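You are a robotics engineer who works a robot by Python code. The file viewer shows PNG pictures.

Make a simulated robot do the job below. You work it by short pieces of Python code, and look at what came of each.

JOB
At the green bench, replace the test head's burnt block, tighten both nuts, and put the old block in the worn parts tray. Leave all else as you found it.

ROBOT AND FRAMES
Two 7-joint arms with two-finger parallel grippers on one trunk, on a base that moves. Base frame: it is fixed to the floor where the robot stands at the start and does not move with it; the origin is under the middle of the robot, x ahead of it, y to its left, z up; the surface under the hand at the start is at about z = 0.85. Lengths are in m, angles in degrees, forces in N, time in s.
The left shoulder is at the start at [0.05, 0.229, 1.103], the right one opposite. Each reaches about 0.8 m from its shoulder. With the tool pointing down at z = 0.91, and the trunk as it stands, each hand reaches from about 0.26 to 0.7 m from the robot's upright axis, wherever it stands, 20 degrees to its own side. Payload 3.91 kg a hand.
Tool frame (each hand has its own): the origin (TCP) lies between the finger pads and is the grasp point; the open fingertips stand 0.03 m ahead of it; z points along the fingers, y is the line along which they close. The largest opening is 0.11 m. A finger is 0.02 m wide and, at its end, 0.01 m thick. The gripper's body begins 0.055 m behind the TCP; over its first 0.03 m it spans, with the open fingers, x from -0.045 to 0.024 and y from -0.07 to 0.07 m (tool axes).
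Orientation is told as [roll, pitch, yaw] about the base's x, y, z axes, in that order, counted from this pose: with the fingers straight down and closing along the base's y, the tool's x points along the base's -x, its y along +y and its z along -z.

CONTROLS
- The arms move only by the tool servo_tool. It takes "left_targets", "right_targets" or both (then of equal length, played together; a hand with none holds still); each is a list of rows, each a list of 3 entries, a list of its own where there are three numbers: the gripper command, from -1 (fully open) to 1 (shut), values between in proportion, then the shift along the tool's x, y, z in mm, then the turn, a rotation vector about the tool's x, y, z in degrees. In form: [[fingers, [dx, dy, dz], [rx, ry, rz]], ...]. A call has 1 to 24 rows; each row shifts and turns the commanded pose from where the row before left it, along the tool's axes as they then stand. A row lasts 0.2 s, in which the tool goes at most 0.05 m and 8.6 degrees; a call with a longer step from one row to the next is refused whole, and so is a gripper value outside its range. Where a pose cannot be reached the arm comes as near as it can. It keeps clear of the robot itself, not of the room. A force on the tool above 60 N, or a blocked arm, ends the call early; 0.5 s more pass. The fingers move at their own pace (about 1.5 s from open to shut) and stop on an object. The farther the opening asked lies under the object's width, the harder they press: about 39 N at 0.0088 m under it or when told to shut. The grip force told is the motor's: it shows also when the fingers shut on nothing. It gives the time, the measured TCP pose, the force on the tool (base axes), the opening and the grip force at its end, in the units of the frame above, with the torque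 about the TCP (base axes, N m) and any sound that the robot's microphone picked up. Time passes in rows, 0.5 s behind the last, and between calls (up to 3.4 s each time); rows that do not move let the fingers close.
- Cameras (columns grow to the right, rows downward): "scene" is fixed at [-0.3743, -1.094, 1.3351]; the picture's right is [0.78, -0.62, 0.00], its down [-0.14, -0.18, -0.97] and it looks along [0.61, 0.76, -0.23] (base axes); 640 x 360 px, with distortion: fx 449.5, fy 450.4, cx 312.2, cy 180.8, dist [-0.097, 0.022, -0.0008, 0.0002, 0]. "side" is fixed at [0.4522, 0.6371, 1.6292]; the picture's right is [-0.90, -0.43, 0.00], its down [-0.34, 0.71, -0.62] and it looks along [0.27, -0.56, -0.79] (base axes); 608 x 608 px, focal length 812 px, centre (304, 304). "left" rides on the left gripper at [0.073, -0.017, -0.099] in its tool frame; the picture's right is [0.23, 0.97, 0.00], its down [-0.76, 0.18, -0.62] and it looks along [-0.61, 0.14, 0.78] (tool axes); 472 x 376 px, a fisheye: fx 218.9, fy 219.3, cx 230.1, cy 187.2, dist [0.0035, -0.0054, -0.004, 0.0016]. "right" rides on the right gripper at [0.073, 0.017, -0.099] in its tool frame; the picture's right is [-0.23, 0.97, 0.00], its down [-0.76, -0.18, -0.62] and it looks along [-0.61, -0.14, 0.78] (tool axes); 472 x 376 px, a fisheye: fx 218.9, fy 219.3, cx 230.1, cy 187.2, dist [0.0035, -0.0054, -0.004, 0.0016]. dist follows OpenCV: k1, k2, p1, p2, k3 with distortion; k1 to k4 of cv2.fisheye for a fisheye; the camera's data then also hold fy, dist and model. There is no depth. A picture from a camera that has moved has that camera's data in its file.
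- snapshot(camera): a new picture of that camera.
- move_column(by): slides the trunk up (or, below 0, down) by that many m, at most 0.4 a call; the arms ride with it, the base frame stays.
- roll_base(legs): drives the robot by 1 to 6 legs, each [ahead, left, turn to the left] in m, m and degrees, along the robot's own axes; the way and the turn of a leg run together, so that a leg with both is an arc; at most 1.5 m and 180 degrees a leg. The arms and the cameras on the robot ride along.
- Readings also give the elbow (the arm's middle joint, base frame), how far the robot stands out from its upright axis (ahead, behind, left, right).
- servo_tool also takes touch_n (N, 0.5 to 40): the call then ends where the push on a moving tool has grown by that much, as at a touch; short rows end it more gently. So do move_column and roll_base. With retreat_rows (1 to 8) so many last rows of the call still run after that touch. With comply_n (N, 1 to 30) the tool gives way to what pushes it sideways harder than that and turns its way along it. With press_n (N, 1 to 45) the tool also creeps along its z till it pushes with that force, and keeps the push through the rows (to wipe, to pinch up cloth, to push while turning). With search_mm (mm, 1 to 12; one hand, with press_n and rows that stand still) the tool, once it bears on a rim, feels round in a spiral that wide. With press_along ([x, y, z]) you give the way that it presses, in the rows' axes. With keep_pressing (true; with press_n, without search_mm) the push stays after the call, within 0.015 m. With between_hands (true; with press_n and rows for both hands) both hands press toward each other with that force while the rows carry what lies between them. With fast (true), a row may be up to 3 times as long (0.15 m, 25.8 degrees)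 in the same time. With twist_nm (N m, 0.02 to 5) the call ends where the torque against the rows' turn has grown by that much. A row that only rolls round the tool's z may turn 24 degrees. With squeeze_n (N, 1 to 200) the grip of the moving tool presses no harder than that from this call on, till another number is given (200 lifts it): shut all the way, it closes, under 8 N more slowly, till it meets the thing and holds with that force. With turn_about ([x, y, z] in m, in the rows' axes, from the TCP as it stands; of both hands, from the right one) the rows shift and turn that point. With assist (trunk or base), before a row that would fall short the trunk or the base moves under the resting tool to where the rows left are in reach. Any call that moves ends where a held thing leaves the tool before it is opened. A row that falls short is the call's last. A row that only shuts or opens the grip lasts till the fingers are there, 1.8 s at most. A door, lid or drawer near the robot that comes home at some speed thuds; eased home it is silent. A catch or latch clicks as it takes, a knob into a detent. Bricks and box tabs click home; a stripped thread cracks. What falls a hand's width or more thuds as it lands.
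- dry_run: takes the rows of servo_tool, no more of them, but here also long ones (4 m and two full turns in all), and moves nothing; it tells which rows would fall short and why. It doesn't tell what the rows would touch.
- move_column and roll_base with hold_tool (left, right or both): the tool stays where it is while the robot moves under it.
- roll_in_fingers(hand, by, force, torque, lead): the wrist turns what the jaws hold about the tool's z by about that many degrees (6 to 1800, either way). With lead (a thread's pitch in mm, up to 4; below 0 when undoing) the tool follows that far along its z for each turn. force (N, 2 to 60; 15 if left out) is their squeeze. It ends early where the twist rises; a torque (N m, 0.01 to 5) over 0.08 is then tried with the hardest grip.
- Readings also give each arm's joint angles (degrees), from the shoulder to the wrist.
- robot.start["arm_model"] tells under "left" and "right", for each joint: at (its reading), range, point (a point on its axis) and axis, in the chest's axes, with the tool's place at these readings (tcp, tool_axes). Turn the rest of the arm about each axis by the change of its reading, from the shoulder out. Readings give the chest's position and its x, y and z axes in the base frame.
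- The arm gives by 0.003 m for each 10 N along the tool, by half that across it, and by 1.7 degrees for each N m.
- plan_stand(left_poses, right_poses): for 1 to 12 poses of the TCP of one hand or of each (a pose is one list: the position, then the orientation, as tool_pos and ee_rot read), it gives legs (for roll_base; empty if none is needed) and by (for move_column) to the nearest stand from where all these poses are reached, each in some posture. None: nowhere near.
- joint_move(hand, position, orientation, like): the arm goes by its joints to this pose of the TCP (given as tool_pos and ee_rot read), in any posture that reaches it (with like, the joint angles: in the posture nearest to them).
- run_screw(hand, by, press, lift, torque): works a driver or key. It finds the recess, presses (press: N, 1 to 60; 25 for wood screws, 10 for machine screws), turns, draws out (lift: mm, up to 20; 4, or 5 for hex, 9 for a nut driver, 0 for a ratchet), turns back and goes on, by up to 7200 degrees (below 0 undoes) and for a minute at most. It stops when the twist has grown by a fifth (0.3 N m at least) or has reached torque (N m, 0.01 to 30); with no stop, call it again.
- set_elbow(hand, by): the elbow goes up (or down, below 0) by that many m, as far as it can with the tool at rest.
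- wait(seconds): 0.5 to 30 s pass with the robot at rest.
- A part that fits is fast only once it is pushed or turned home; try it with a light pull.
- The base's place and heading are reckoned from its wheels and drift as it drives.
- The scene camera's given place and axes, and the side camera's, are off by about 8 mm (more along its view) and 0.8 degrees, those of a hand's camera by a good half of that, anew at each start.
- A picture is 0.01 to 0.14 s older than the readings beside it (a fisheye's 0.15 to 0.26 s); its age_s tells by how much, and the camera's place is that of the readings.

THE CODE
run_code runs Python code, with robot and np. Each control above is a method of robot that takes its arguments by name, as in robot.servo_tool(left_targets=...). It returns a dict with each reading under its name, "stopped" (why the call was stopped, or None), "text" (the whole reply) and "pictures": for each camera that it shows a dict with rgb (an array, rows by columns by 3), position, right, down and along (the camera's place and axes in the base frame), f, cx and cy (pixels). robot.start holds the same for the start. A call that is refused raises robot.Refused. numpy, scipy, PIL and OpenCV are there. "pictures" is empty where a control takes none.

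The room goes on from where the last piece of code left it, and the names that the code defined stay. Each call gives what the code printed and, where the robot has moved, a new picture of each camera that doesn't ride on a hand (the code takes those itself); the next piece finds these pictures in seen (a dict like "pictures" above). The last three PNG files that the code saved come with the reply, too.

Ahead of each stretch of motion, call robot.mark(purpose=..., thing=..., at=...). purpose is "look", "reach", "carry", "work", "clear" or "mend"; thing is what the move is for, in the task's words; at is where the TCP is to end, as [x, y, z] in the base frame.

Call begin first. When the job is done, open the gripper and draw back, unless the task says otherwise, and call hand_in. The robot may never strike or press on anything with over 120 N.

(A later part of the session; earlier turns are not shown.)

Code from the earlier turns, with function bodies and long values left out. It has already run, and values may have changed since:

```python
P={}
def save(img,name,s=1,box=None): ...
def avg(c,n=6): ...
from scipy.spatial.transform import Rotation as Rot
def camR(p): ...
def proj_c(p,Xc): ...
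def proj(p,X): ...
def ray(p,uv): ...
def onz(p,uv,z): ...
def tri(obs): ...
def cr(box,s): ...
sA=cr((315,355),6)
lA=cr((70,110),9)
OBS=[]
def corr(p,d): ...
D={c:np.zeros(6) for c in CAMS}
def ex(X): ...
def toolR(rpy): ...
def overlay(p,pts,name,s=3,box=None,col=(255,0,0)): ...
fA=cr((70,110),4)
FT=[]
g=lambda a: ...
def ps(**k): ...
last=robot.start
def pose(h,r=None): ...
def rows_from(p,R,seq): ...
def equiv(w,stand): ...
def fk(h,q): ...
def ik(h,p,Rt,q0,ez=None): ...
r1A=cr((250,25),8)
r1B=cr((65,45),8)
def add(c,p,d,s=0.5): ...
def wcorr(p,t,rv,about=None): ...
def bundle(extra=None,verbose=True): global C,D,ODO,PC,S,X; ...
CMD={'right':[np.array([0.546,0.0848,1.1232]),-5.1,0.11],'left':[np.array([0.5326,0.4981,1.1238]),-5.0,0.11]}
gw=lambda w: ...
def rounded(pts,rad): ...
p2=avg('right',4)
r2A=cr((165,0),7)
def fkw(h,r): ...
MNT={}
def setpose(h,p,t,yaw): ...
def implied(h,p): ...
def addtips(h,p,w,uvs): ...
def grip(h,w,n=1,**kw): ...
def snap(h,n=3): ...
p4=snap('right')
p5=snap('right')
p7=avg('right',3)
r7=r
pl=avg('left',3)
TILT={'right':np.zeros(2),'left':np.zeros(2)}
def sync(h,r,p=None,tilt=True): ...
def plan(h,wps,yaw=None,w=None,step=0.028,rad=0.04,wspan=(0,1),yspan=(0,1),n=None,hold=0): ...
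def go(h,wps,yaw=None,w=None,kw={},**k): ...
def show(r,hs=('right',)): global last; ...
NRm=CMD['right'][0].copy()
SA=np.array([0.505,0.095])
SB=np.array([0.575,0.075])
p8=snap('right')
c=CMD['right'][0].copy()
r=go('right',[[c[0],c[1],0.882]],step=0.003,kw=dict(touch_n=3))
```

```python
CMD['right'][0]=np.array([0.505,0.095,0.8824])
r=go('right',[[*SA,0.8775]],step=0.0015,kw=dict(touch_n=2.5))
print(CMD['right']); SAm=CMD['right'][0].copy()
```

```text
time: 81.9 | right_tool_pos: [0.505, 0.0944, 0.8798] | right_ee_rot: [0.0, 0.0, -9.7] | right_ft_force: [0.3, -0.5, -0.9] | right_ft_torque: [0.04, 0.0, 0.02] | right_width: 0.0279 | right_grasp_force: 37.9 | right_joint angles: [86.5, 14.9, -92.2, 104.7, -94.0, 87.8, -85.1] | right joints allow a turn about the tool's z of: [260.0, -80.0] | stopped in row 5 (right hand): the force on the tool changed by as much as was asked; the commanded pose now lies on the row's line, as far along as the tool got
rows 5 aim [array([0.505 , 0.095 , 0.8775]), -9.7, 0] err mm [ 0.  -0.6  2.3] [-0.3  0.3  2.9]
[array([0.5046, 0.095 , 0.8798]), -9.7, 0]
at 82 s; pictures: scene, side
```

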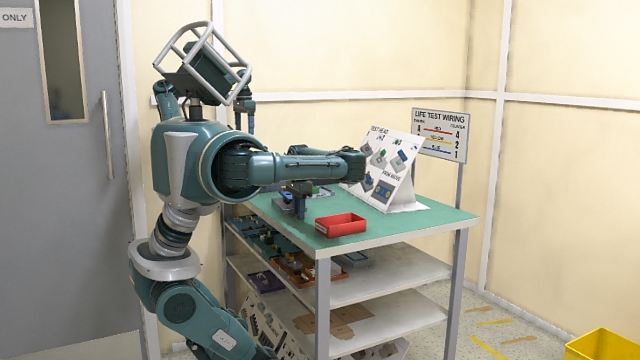

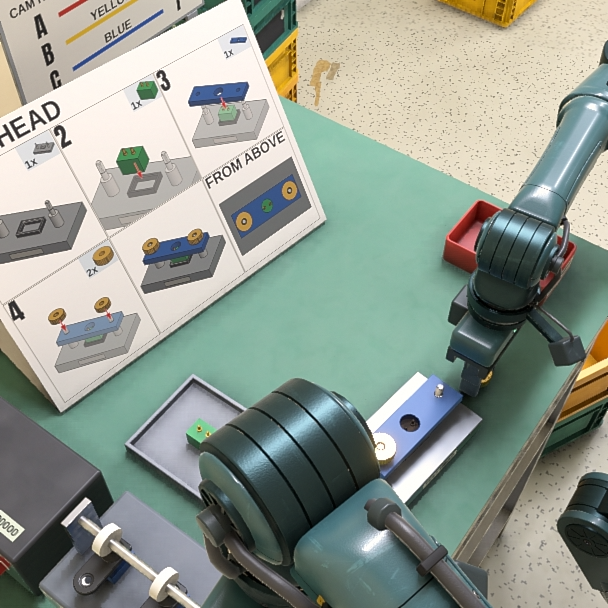

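```python
CMD['right'][0]=np.array([0.505,0.095,0.880]); TILT['right']*=0
p9=snap('right')
robot.mark(purpose='clear',thing='first nut',at=[*SA,0.93])
r=grip('right',0.044)
p10=snap('right')
NR=np.array([0.5317,0.1664]); NL=np.array([0.5613,0.2578])
robot.mark(purpose='reach',thing='second nut',at=[*NL,0.934])
r=go('right',[[*SA,0.975],[*NL,0.98],[*NL,0.957]],yaw=-75,rad=0.025,yspan=(0.1,0.95),step=0.03)
p11=snap('right')
save(g(p10['rgb']),'a.png',5,(140,40,360,250)); save(g(p11['rgb']),'b.png',5,(140,40,360,250))
```

```text
time: 82.4 | right_tool_pos: [0.505, 0.0944, 0.8798] | right_ee_rot: [0.0, 0.0, -9.7] | right_ft_force: [-0.4, 0.9, 0.3] | right_mean force: [0.0, -0.16, -0.25] | right_ft_torque: [-0.01, -0.01, 0.02] | right_width: 0.0442 | right_grasp_force: 0.1 | right_joint angles: [86.5, 14.9, -92.2, 104.7, -94.0, 87.8, -85.1] | right joints allow a turn about the tool's z of: [260.0, -80.0]
time: 85.3 | right_tool_pos: [0.5593, 0.2544, 0.9567] | right_ee_rot: [-0.2, -0.3, -75.4] | right_ft_force: [0.1, -0.2, -0.1] | right_ft_torque: [-0.01, -0.01, 0.0] | right_width: 0.0442 | right_grasp_force: 0.0 | right_joint angles: [95.6, -18.1, -88.5, 60.5, -85.2, 92.7, -30.8] | right joints allow a turn about the tool's z of: [200.0, -140.0]
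rows 12 aim [array([0.5613, 0.2578, 0.957 ]), -75, 0.044] err mm [-2.  -3.4 -0.3] [-2.1 -1.6 -1.7]
at 85 s; pictures: scene, side, a.png, b.png
```

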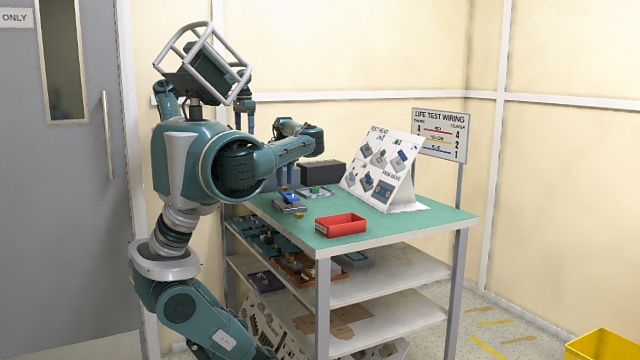

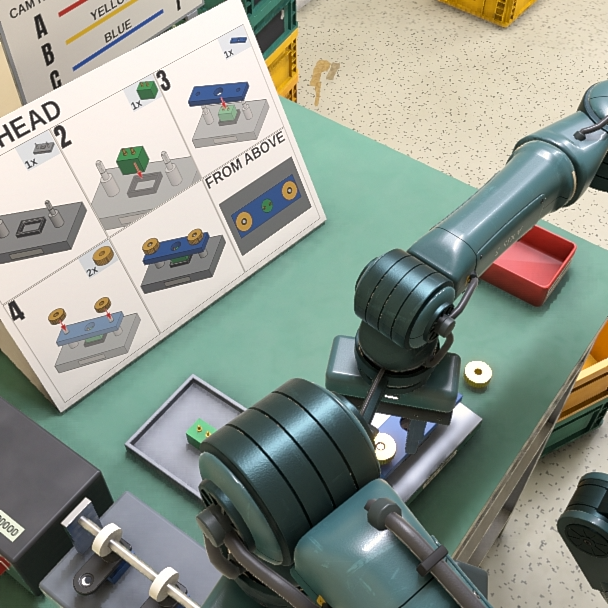

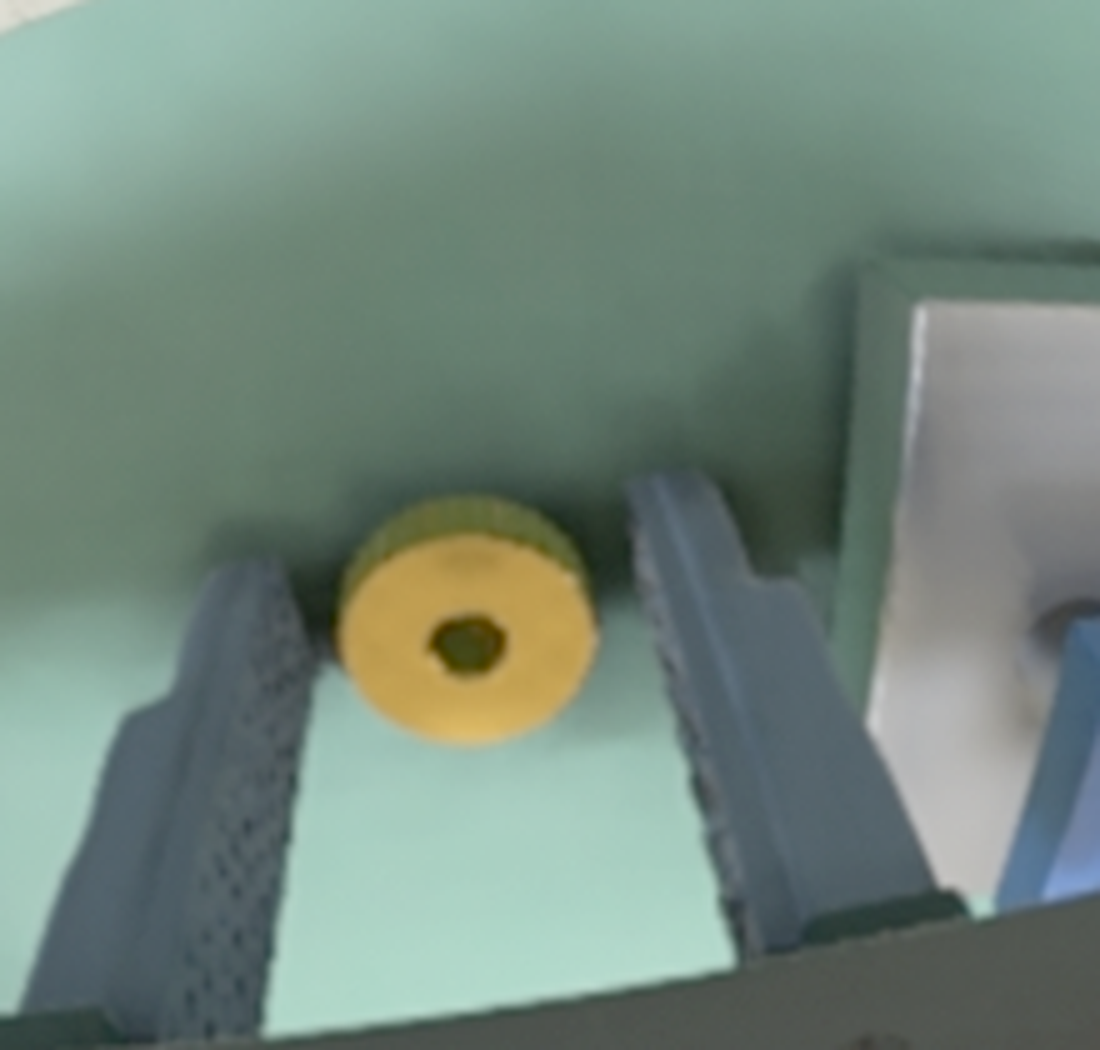

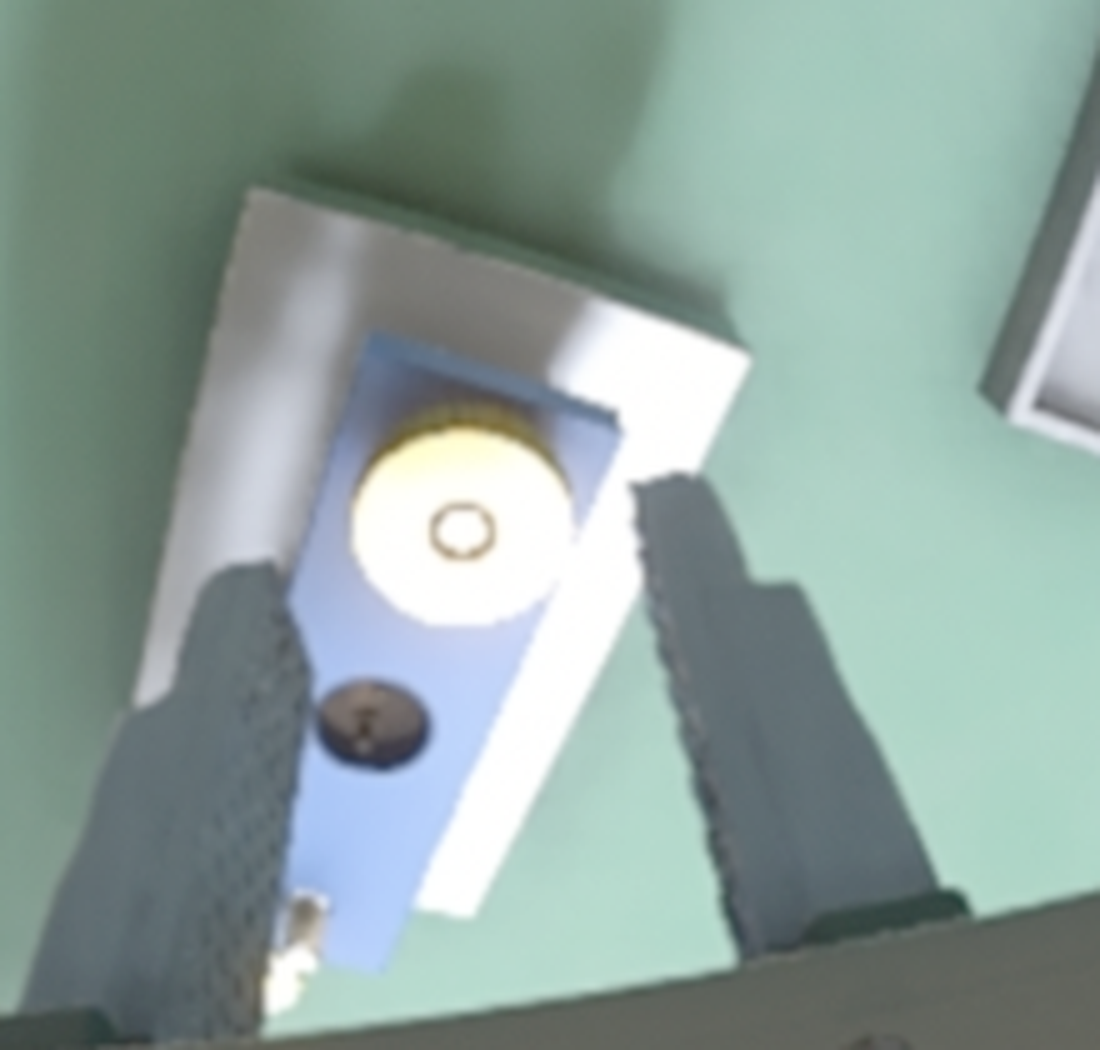

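```python
def snap(h,n=3):
    p=avg(h,n); r=last
    t=np.mean([r[h+'_tool_pos'],fkw(h,r),implied(h,p)],0)
    Rm=Rot.from_matrix([toolR(r[h+'_ee_rot']),camR(p)@MNT[h][1].T]).mean().as_matrix()
    p['position']=t+Rm@MNT[h][0]; p['right'],p['down'],p['along']=(Rm@MNT[h][1]).T; p['t']=t; p['yaw']=r[h+'_ee_rot'][2]; p['R']=Rm
    return p
p11=snap('right'); print(p11['t'])
hA=cr((140,40),5)
add('right',p11,{'nutL':hA(463,531),'baseNL':hA(250,186),'baseFL':hA(752,353),'barNL':hA(364,354),'barFL':hA(624,432),'hole':hA(374,724),'baseFR':hA(474,918),'trayNR':hA(1007,417),'barFR':hA(381,972)})
setpose('right',p4,[0.5316,0.1664,0.9313],-59.9)
add('right',p4,{'nutR':hA(464,640),'hole':hA(699,281),'baseNR':hA(134,467)})
setpose('right',p5,[0.5316,0.1664,0.9314],-39.6)
add('right',p5,{'nutR':hA(464,639),'hole':hA(771,356),'baseNR':hA(139,388)})
add('right',p7,{'baseNR':hA(607,167),'baseFR':hA(157,483),'baseNL':hA(954,798),'baseFL':hA(607,964),'barNR':hA(523,377)})
setpose('right',p10,[0.5048,0.0949,0.8799],-9.7)
add('right',p10,{'baseNR':hA(917,302),'baseFR':cr((0,0),2.5)(757,527)}); OBS.pop()
f25=cr((0,0),2.5)
add('right',p8,{'baseNR':f25(781,239),'baseNL':f25(1149,281),'barNR':f25(872,402),'barFR':f25(838,541),'hole':f25(1048,459),'nutL':f25(1164,480)},0.7)
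add('side',P['side'],{'barFL':sA(237,587)})
OBS[:]=[o for o in OBS if o[0] not in('tA','tB','tC')]
TIPS=[('left',P['left'],.11,{(1,-1):lA(700,190),(-1,-1):lA(693,395),(1,1):fA(921,211),(-1,1):fA(884,290)}),
('right',P['right'],.11,{(1,-1):r1B(680,938),(-1,-1):r1B(768,1110),(1,1):r1A(532,823),(-1,1):r1A(536,1022)}),
('right',p2,.05,{(1,1):r2A(742,948),(1,-1):r2A(178,1068),(-1,-1):r2A(238,1225)})]
FT.clear()
def ex(X):
    r=[]
    for g_ in [['nutL','nutR'],['baseNR','baseNL','baseFL','baseFR'],['barNR','barNL','hole','barFL','barFR'],['trayNL','trayNR','trayFL'],['redNL','redNR','redFR','redFL']]:
        z=np.array([X[n][2] for n in g_]); r+=list((z-z.mean())/0.0003)
    r.append((X['hole'][2]-0.9013)/0.0005)
    return r
bundle(ex)
for h,p,w,uvs in TIPS:
    q=corr(p,D[h])
    for (sx,sy),uv in uvs.items():
        Rr=toolR([0,0,p['yaw']]); o=Rr.T@(q['position']-p['t']); d=Rr.T@ray(q,uv)
        print(h,w,sx,sy,(o+d*(0.03-o[2])/d[2])*1000,(o+d*(0.024-o[2])/d[2])*1000)
print(onz(corr(p11,D['right']),hA(463,531),X['nutL'][2]))
```

```text
[0.5593 0.2555 0.9557]
scene [-2.4088 -1.945   6.1357] [-0.2564 -0.1342  0.1128]
side [0.1958 1.1304 0.6163] [ 0.5201 -0.3669 -0.0474]
left [ 2.909   1.8633 -8.2649] [ 0.2469  0.3286 -0.0227]
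right [-1.6849 -1.0047  5.8993] [0.0803 0.0353 0.2458]
odo [0.0014 0.0014 0.0009]
barFL [0.5827 0.2676 0.9013] [0.5 0.6 0.6]
barFR [0.5453 0.1463 0.9014] [0.6 0.6 0.6]
barNL [0.5458 0.279  0.9015] [0.5 0.5 0.6]
barNR [0.5073 0.1576 0.901 ] [0.4 0.4 0.6]
baseFL [0.61   0.2701 0.8696] [0.5 0.5 0.7]
baseFR [0.5654 0.128  0.8696] [0.4 0.4 0.7]
baseNL [0.5249 0.2971 0.8695] [0.5 0.6 0.7]
baseNR [0.4808 0.154  0.8697] [0.4 0.4 0.7]
blkNL [0.724  0.3177 0.878 ] [1.1 1.  1.5]
cardR [ 0.7644 -0.0576  0.8527] [1.5 1.6 2.1]
corner [ 0.3728 -0.1604  0.8478] [1.3 1.6 2. ]
hole [0.5449 0.2132 0.9013] [0.4 0.4 0.5]
nutL [0.5598 0.2581 0.9171] [0.5 0.5 0.7]
nutR [0.5308 0.1674 0.9171] [0.4 0.5 0.7]
redFL [ 0.6042 -0.0593  0.8897] [1.  1.1 1.3]
redFR [ 0.5888 -0.1459  0.8897] [1.2 1.3 1.3]
redNL [ 0.4669 -0.0334  0.8897] [0.9 1.  1.3]
redNR [ 0.4527 -0.1211  0.8896] [1.  1.2 1.3]
trayFL [0.8119 0.3471 0.8648] [1.4 1.1 1. ]
trayNL [0.6831 0.3694 0.8649] [0.9 0.9 0.9]
trayNR [0.665  0.2608 0.8646] [0.7 0.6 0.9]
rms 1.2399163790239567 [('hole', 'side', array([-0.1,  1.1])), ('barNR', 'right', array([1.8, 0.3])), ('barNL', 'left', array([-1.3,  0.8])), ('hole', 'right', array([-0.7, -1. ])), ('baseNR', 'right', array([0.5, 2.8])), ('baseFL', 'right', array([-0.3, -1.4])), ('baseFR', 'right', array([1.2, 0.7])), ('barNR', 'right', array([0.5, 1.5])), ('barNL', 'right', array([-1. , -0.4])), ('trayNR', 'right', array([ 1. , -0.9])), ('barNL', 'right', array([ 0.7, -1. ])), ('trayNR', 'right', array([-0.5,  1. ])), ('hole', 'right', array([1.1, 4. ])), ('baseNR', 'right', array([-0. , -4.7]))]
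tips []
left 0.11 1 -1 [  7.8001 -57.8932  30.    ] [ 10.8351 -56.0258  24.    ]
left 0.11 -1 -1 [-11.1176 -57.8     30.    ] [ -7.2548 -55.9366  24.    ]
left 0.11 1 1 [ 7.561  56.4827 30.    ] [10.6065 53.3456 24.    ]
left 0.11 -1 1 [-11.7193  56.6446  30.    ] [-7.8303 53.5004 24.    ]
right 0.11 1 -1 [  9.3626 -56.8138  30.    ] [ 12.3133 -53.3512  24.    ]
right 0.11 -1 -1 [-10.0172 -56.7211  30.    ] [ -6.1307 -53.2629  24.    ]
right 0.11 1 1 [ 8.7586 56.8392 30.    ] [11.7384 54.814  24.    ]
right 0.11 -1 1 [-9.9431 56.6428 30.    ] [-6.0602 54.6271 24.    ]
right 0.05 1 1 [ 8.9716 26.6385 30.    ] [11.9411 26.0716 24.    ]
right 0.05 1 -1 [  8.9806 -26.3704  30.    ] [ 11.9497 -24.3777  24.    ]
right 0.05 -1 -1 [ -9.5133 -26.442   30.    ] [ -5.6512 -24.4459  24.    ]
[0.5591 0.2578 0.9171]
at 85 s; pictures: none, as the robot has not moved
```

```python
OBS[:]=[o for o in OBS if o[2] is not p5]
FT.clear()
for h,p,w,uvs in TIPS:
    for (sx,sy),uv in uvs.items(): FT.append((h,p,p['t']+toolR([0,0,p['yaw']])@np.array([sx*.0095,sy*(w/2+.0016),.03]),uv))
bundle(ex)
print(implied('right',robot.snapshot(camera='right')['pictures']['right']))
for n,p in [('p2',p2),('p4',p4),('p7',p7),('p8',p8),('p10',p10),('p11',p11)]: print(n,(PC[id(p)]['position']-corr(p,D['right'])['position'])*1000)
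print(onz(corr(p11,D['right']),hA(463,531),X['nutL'][2]))
overlay(PC[id(p11)],list(X.values()),'a.png',5,(140,40,360,250))
```

```text
scene [-1.5719 -1.9912  4.188 ] [-0.2737 -0.1693  0.0436]
side [ 1.0739  0.8684 -0.6067] [ 0.4729 -0.4474 -0.1089]
left [ 4.1364  0.2192 -8.0082] [ 0.1574  0.2685 -0.156 ]
right [-1.7391 -1.5051  6.0615] [0.0118 0.0561 0.1285]
odo [0.0014 0.0017 0.0001]
barFL [0.5827 0.2679 0.9009] [0.5 0.5 0.5]
barFR [0.5454 0.1464 0.901 ] [0.5 0.5 0.5]
barNL [0.5457 0.2792 0.9011] [0.4 0.4 0.5]
barNR [0.5072 0.1577 0.9006] [0.3 0.3 0.5]
baseFL [0.61   0.2704 0.8688] [0.5 0.4 0.6]
baseFR [0.5656 0.1281 0.8688] [0.4 0.4 0.6]
baseNL [0.5247 0.2973 0.8687] [0.5 0.5 0.5]
baseNR [0.4805 0.1546 0.8686] [0.3 0.4 0.5]
blkNL [0.7242 0.3182 0.8773] [1.  0.8 1.5]
cardR [ 0.765  -0.0574  0.8522] [1.5 1.5 2. ]
corner [ 0.3731 -0.1608  0.8472] [1.2 1.5 2. ]
hole [0.5454 0.213  0.9011] [0.3 0.4 0.4]
nutL [0.5597 0.2583 0.9165] [0.4 0.4 0.6]
nutR [0.5307 0.1672 0.9163] [0.4 0.4 0.6]
redFL [ 0.6045 -0.0593  0.8892] [1.  1.1 1.2]
redFR [ 0.5893 -0.1461  0.8892] [1.1 1.3 1.2]
redNL [ 0.467  -0.0335  0.8892] [0.8 0.9 1.2]
redNR [ 0.453  -0.1213  0.8891] [1.  1.1 1.2]
trayFL [0.8124 0.3477 0.864 ] [1.2 0.9 0.9]
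trayNL [0.6832 0.3698 0.8641] [0.8 0.7 0.9]
trayNR [0.6651 0.2611 0.8638] [0.7 0.5 0.9]
rms 0.8435960878448306 [('barNR', 'right', array([1.8, 0.3])), ('barNL', 'left', array([-1.4,  0.8])), ('baseNR', 'right', array([0.3, 1.9])), ('baseFL', 'right', array([-0.3, -1.4])), ('baseFR', 'right', array([1.2, 0.6])), ('barNR', 'right', array([0.4, 1.4])), ('trayNR', 'right', array([ 1. , -0.9])), ('trayNR', 'right', array([-0.5,  1. ]))]
tips [ 0.3 -0.1  0.1  0.1  0.1 -0.2 -0.1 -0.3  0.1  0.  -0.2 -0.3 -0.1 -0.4  0.1  0.1  0.  -0.2 -0.6 -0.2 -0.2  0.4]
[0.5595 0.256  0.9552]
p2 [-0.2675 -0.6347  1.6332]
p4 [-0.2364  0.0152 -0.2262]
p7 [-0.3354  0.2253 -0.3978]
p8 [0.2926 0.0545 0.27  ]
p10 [-0.2657 -0.176  -0.1651]
p11 [ 0.4835  0.4001 -0.5757]
[0.5591 0.2577 0.9165]
at 85 s; pictures: a.png
```

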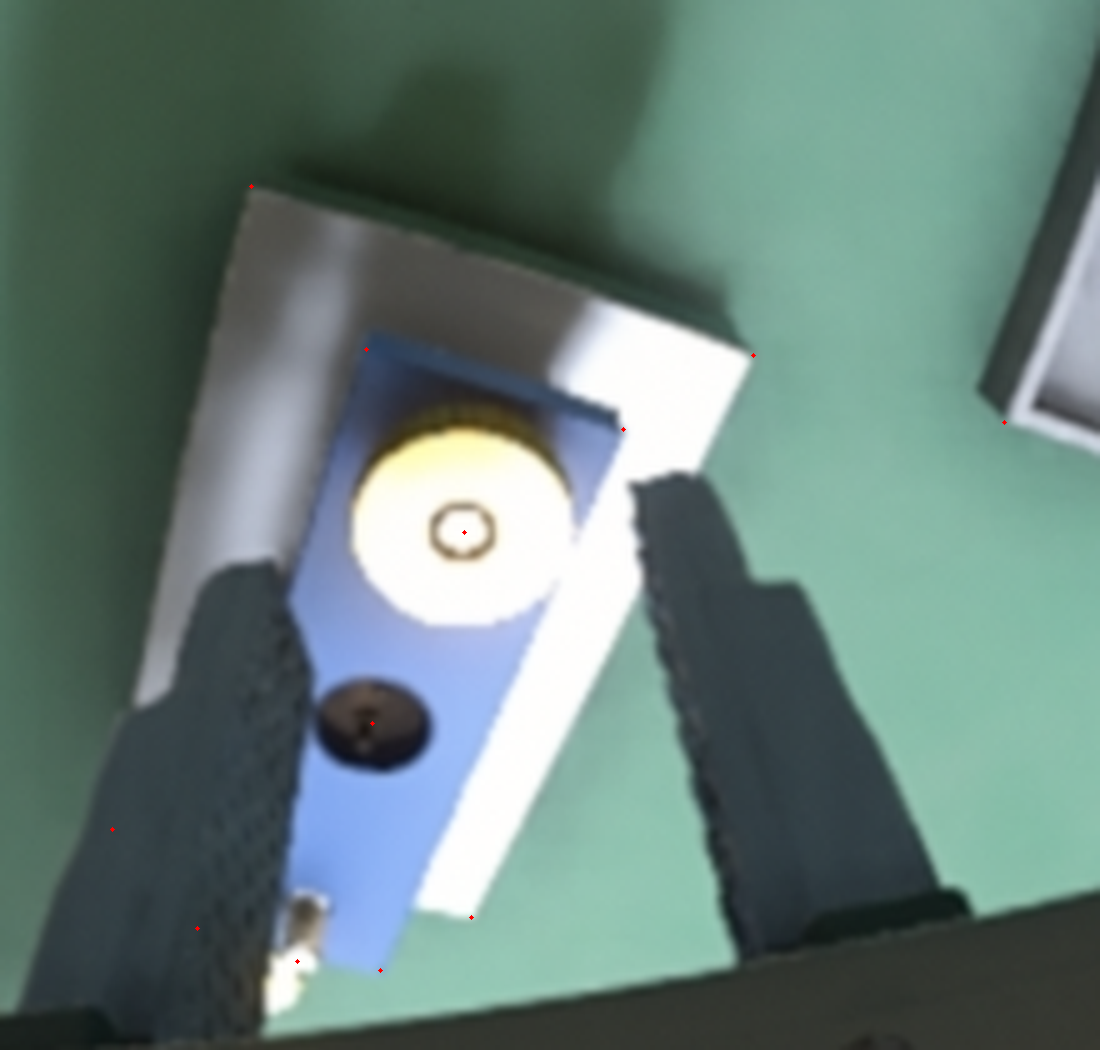

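```python
NL=np.array([0.5598,0.2582]); NR=np.array([0.5309,0.1670])
CMD['right'][0]=np.array([0.5606,0.2568,0.956])
r=go('right',[[*NL,0.9335]],w=0.039,step=0.01)
p12=snap('right'); print(p12['t'])
overlay(corr(p12,D['right']),list(X.values())+[[*p12['t'][:2],0.9165]],'a.png',5,(140,40,360,250))
```

```text
time: 86.6 | right_tool_pos: [0.5602, 0.259, 0.9336] | right_ee_rot: [0.2, -0.2, -75.3] | right_ft_force: [0.4, -0.3, -0.5] | right_ft_torque: [0.03, 0.02, -0.01] | right_width: 0.0382 | right_grasp_force: 0.0 | right_joint angles: [93.5, -18.5, -90.2, 60.3, -86.6, 90.5, -30.7] | right joints allow a turn about the tool's z of: [200.0, -140.0]
rows 4 aim [array([0.5598, 0.2582, 0.9335]), -75, 0.039] err mm [0.4 0.8 0.1] [0.5 1.1 0.2]
[0.5605 0.2592 0.9332]
at 87 s; pictures: scene, side, a.png
```

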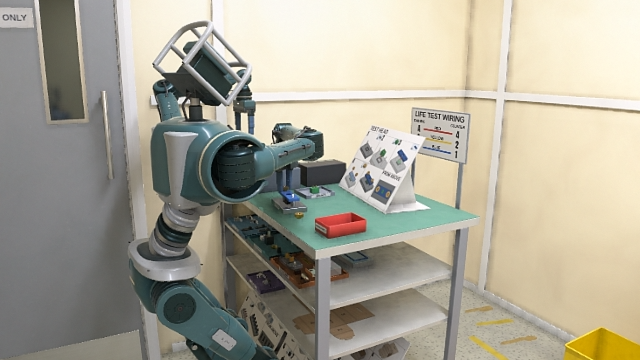

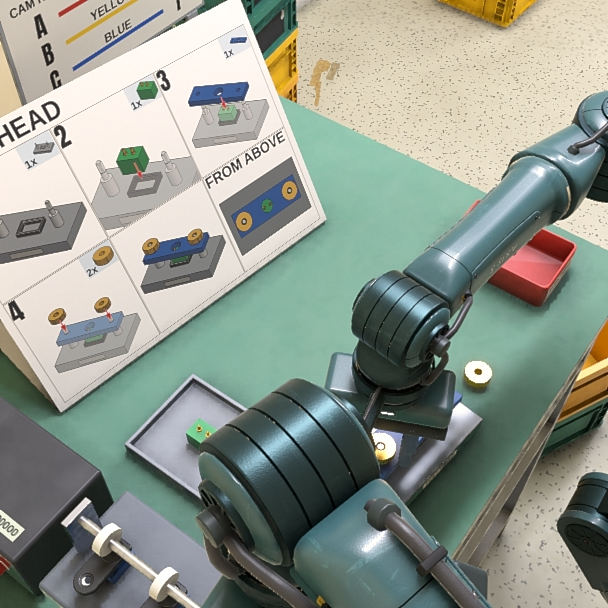

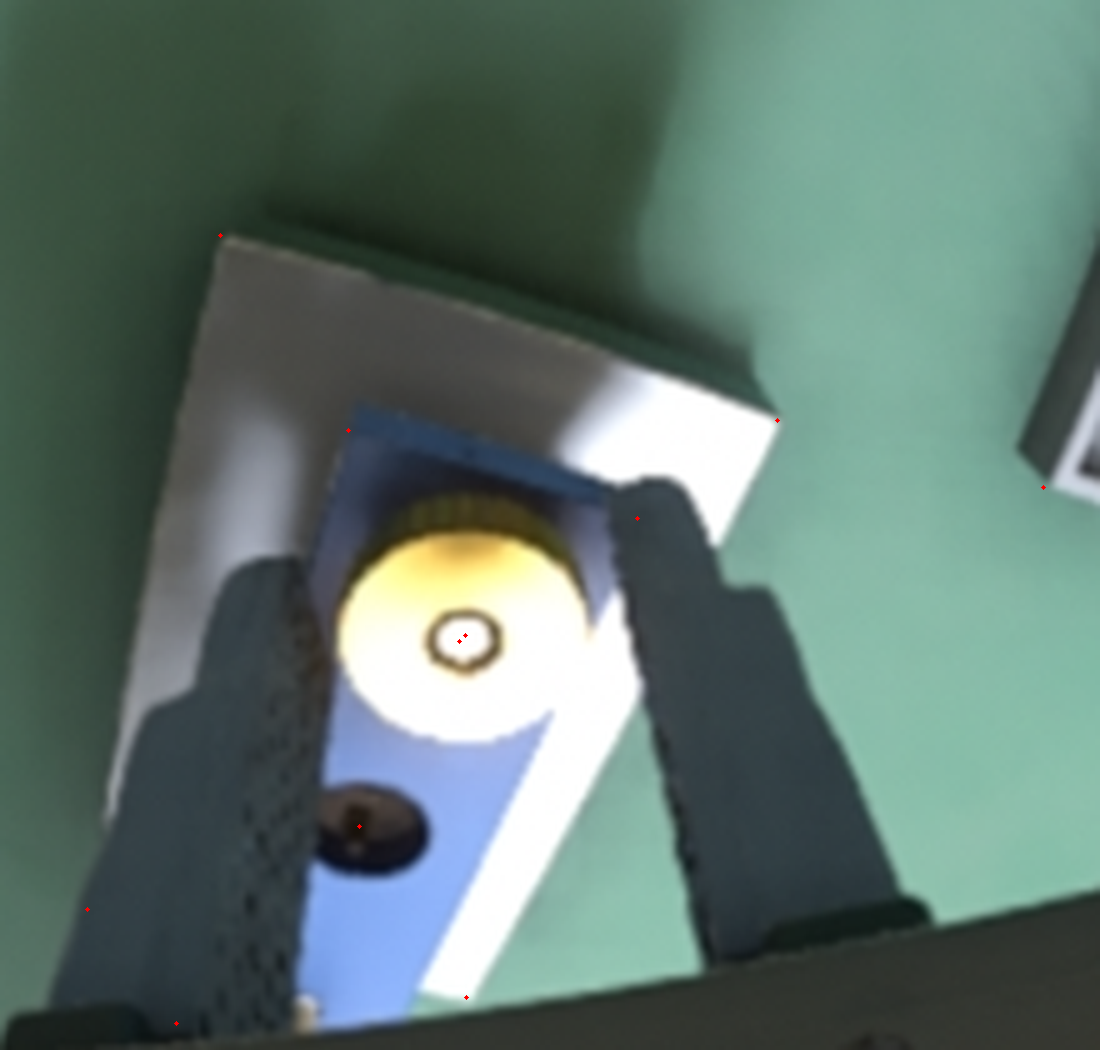

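```python
robot.mark(purpose='work',thing='second nut',at=[*NL,0.943])
r=show(robot.roll_in_fingers(hand='right',by=-1800,lead=-1.5,torque=0.5))
p13=snap('right'); r13=r; pl=avg('left',3); print(p13['t'])
save(g(p13['rgb']),'a.png',5,(140,40,360,250)); save(g(pl['rgb']),'b.png',9,(0,55,130,175))
```

```text
time: 149.6 | right_tool_pos: [0.5587, 0.2578, 0.9439] | right_ee_rot: [0.2, 0.0, 45.1] | right_ft_force: [0.0, 1.6, -0.7] | right_ft_torque: [0.04, -0.06, -0.02] | right_width: 0.0279 | right_grasp_force: 14.5 | right_joint angles: [94.8, -18.1, -89.8, 60.6, -85.2, 91.0, -151.2] | fingers rolled: -1560.0 | strokes: 10 | stopped: it has come off its thread and is still held
[0.5596 0.2576 0.944 ]
at 150 s; pictures: scene, side, a.png, b.png
```

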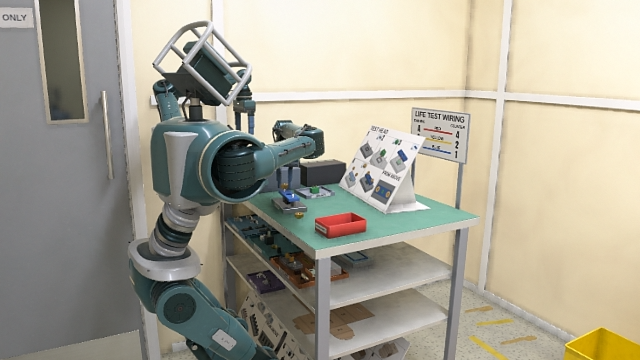

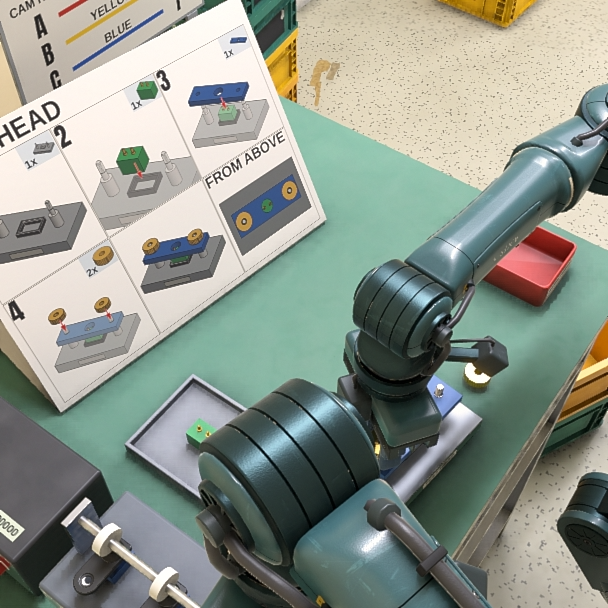

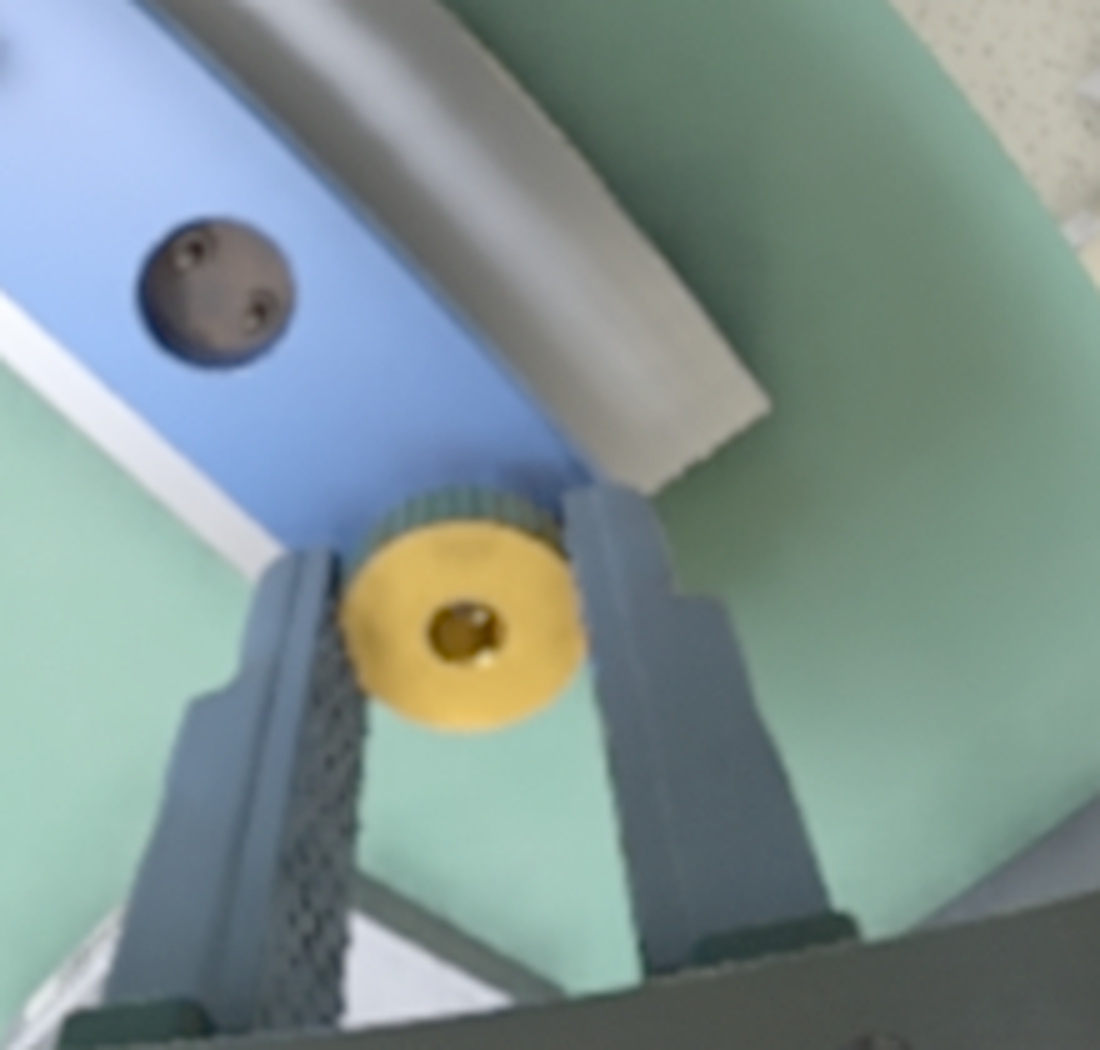

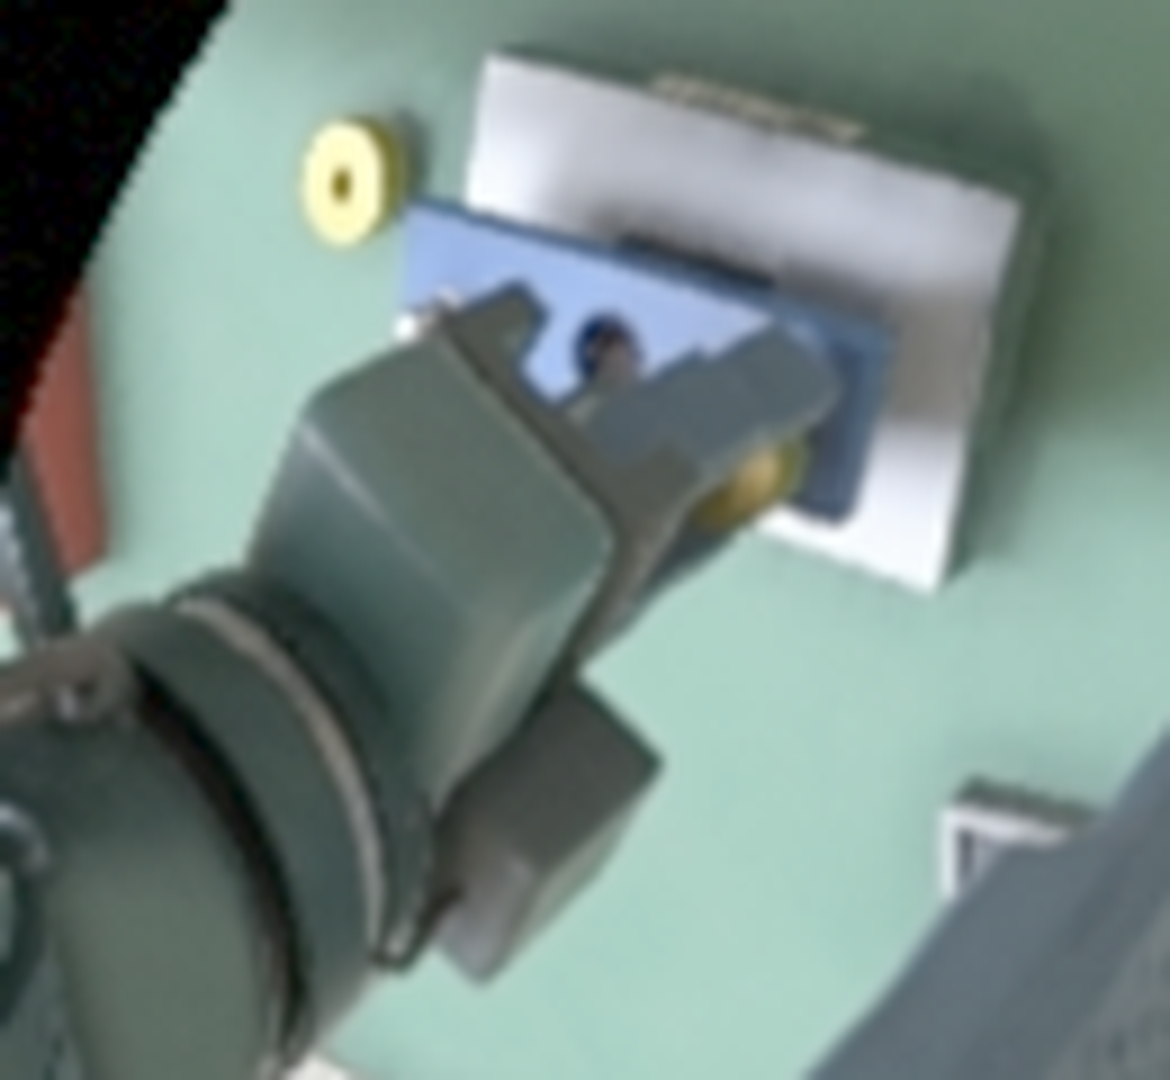

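```python
CMD['right']=[np.array([0.5599,0.2582,0.944]),45.0,0]
robot.mark(purpose='carry',thing='second nut',at=[*SB,0.882])
c=CMD['right'][0]
r=go('right',[[c[0],c[1],0.976],[*SB,0.968],[*SB,0.888]],yaw=-42,rad=0.02,yspan=(0.07,1))
assert not r['stopped']
r=go('right',[[*SB,0.879]],step=0.002,kw=dict(touch_n=2.5))
print(CMD['right']); SBm=CMD['right'][0].copy()
assert r['stopped'] and SBm[2]<0.885
TILT['right']*=0
robot.mark(purpose='clear',thing='second nut',at=[*SB,0.93])
r=grip('right',0.044)
p14=snap('right')
BC=np.array([0.5453,0.2127]); BY=-107.7
robot.mark(purpose='reach',thing='clamp bar',at=[*BC,0.919])
r=go('right',[[*SBm[:2],0.972],[*BC,0.975],[*BC,0.953]],yaw=BY,w=0.056,rad=0.025,yspan=(0.1,0.95),wspan=(0.2,0.8),step=0.03,hold=1)
p15=snap('right'); print(p15['t'])
save(g(p14['rgb']),'a.png',5,(140,40,360,250))
overlay(corr(p15,D['right']),list(X.values())+[[*p15['t'][:2],0.901]],'b.png',5,(130,10,350,250))
```

```text
time: 152.7 | right_tool_pos: [0.5762, 0.0751, 0.8884] | right_ee_rot: [-0.3, 0.3, -41.7] | right_ft_force: [-0.3, 0.8, -1.3] | right_ft_torque: [-0.02, -0.01, 0.01] | right_width: 0.0275 | right_grasp_force: 37.4 | right_joint angles: [90.8, 14.5, -95.3, 90.4, -88.9, 85.0, -67.4] | right joints allow a turn about the tool's z of: [240.0, -100.0]
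rows 14 aim [array([0.575, 0.075, 0.888]), -42, 0] err mm [1.2 0.1 0.4] [0.7 1.  0.3]
time: 154.3 | right_tool_pos: [0.5759, 0.0758, 0.8816] | right_ee_rot: [-0.3, 0.3, -42.1] | right_ft_force: [0.2, -0.5, 0.1] | right_ft_torque: [-0.01, 0.02, -0.04] | right_width: 0.0275 | right_grasp_force: 37.0 | right_joint angles: [90.3, 14.5, -95.7, 90.2, -89.4, 84.5, -67.1] | right joints allow a turn about the tool's z of: [240.0, -100.0] | stopped in row 5 (right hand): the force on the tool changed by as much as was asked; the commanded pose now lies on the row's line, as far along as the tool got
rows 6 aim [array([0.575, 0.075, 0.879]), -42, 0] err mm [0.9 0.8 2.6] [1.3 0.4 3.6]
[array([0.5761, 0.0755, 0.8818]), -42.1, 0]
time: 154.8 | right_tool_pos: [0.5759, 0.0758, 0.8816] | right_ee_rot: [-0.3, 0.3, -42.1] | right_ft_force: [-0.4, 0.1, 0.5] | right_mean force: [-0.26, 0.21, 0.2] | right_ft_torque: [-0.04, 0.02, 0.01] | right_width: 0.0446 | right_grasp_force: 0.1 | right_joint angles: [90.3, 14.5, -95.7, 90.2, -89.4, 84.5, -67.1] | right joints allow a turn about the tool's z of: [240.0, -100.0]
time: 157.7 | right_tool_pos: [0.5453, 0.2123, 0.9525] | right_ee_rot: [-0.2, -0.1, -107.6] | right_ft_force: [-0.8, 0.0, 1.1] | right_ft_torque: [0.01, -0.03, -0.01] | right_width: 0.0569 | right_grasp_force: 0.0 | right_joint angles: [98.6, -8.1, -92.4, 75.7, -80.6, 88.7, 6.2] | right joints allow a turn about the tool's z of: [170.0, -170.0]
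rows 13 aim [array([0.5453, 0.2127, 0.953 ]), -107.7, 0.056] err mm [ 0.  -0.4 -0.5] [-1.1 -0.7 -0. ]
[0.5447 0.2122 0.9523]
at 158 s; pictures: scene, side, a.png, b.png
```

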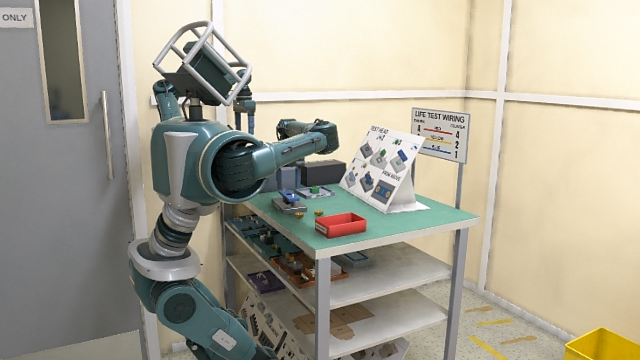

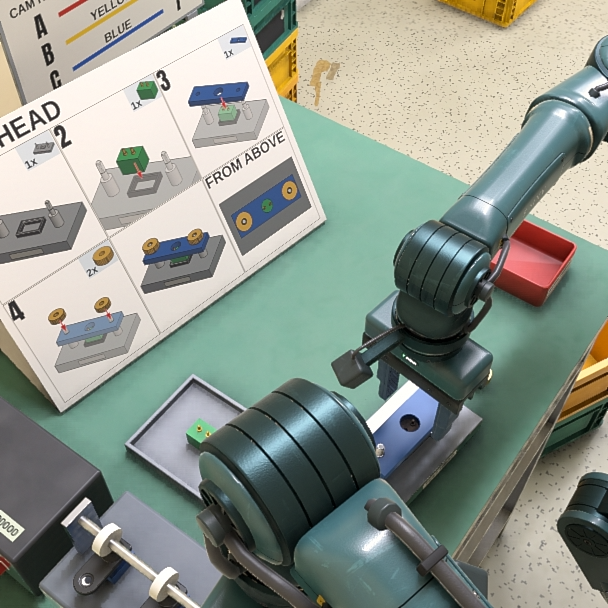

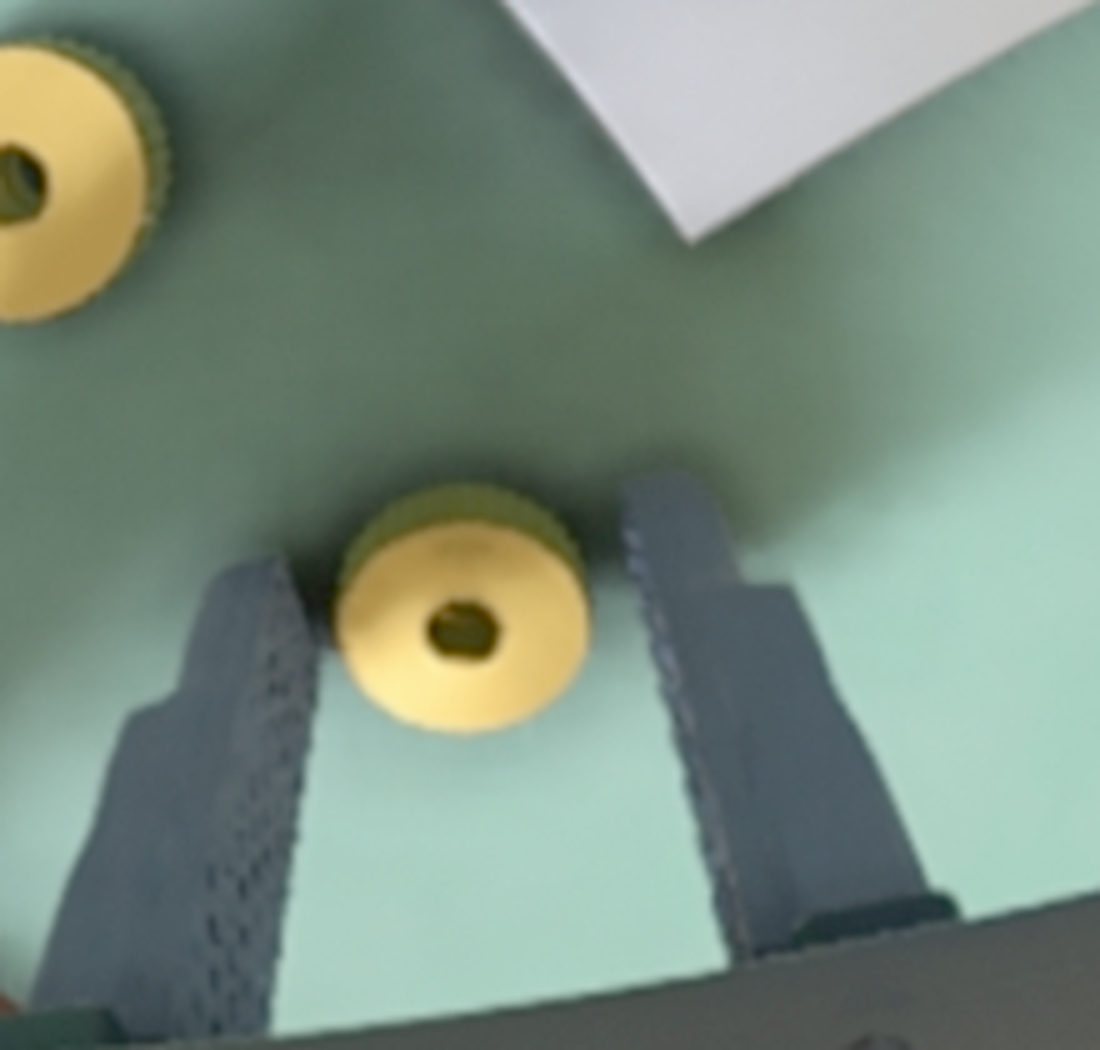

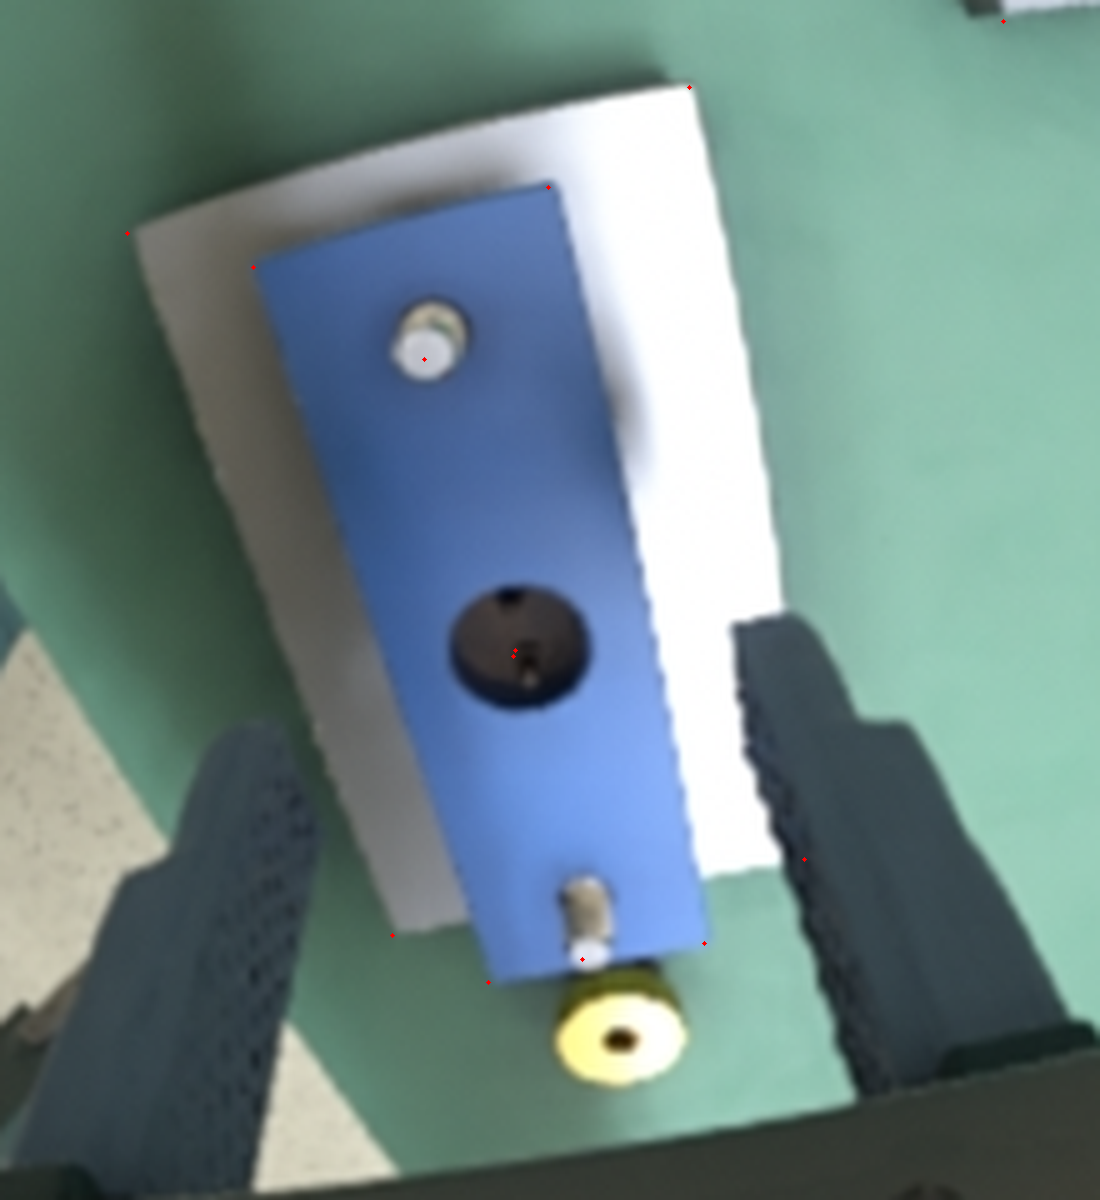

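```python
hB=cr((130,10),5); q=corr(p15,D['right'])
cs=[onz(q,hB(*u),0.9011) for u in [(256,261),(556,181),(711,940),(494,983)]]
print(np.mean(cs,0),[np.degrees(np.arctan2(*(cs[i]-cs[i-1])[[1,0]])).round(2) for i in range(4)],[np.linalg.norm(cs[i]-cs[i-1]).round(4) for i in range(4)])
sl,sr=onz(q,hB(423,353),0.916),onz(q,hB(589,954),0.916); print(sl,sr,np.degrees(np.arctan2(*(sl-sr)[[1,0]])),onz(q,hB(521,647),0.9011))
r=go('right',[[0.5455,0.2131,0.919]],w=0.05,step=0.012,hold=1)
assert abs(r['right_ft_force'][2])<3
r=grip('right',0,3)
p16=snap('right'); r16=r; print(p16['t'])
save(g(p16['rgb']),'a.png',5,(130,10,350,250))
```

```text
[0.5464 0.213  0.9011] [np.float64(72.61), np.float64(-17.1), np.float64(-106.97), np.float64(164.04)] [np.float64(0.1279), np.float64(0.0392), np.float64(0.1271), np.float64(0.0401)]
[0.56  0.259 0.916] [0.5321 0.1674 0.916 ] 73.04898266177479 [0.5464 0.2131 0.9011]
time: 158.9 | right_tool_pos: [0.543, 0.2116, 0.9195] | right_ee_rot: [-0.1, -0.1, -107.6] | right_ft_force: [-1.3, 0.4, -0.9] | right_ft_torque: [-0.03, -0.06, 0.01] | right_width: 0.0502 | right_grasp_force: 0.0 | right_joint angles: [95.6, -8.2, -95.0, 76.4, -83.0, 85.7, 6.7] | right joints allow a turn about the tool's z of: [170.0, -170.0]
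rows 5 aim [array([0.5455, 0.2131, 0.919 ]), -107.7, 0.05] err mm [-2.5 -1.5  0.5] [-2.2 -0.4  1.1]
time: 160.1 | right_tool_pos: [0.5443, 0.2114, 0.9204] | right_ee_rot: [0.2, -0.2, -107.7] | right_ft_force: [2.3, -1.8, -0.2] | right_mean force: [1.77, -0.8, 0.3] | right_ft_torque: [0.01, -0.05, 0.03] | right_width: 0.0394 | right_grasp_force: 39.2 | right_joint angles: [95.7, -8.1, -95.1, 76.4, -83.2, 85.7, 6.8] | right joints allow a turn about the tool's z of: [170.0, -170.0]
[0.5443 0.2114 0.9193]
at 160 s; pictures: scene, side, a.png
```

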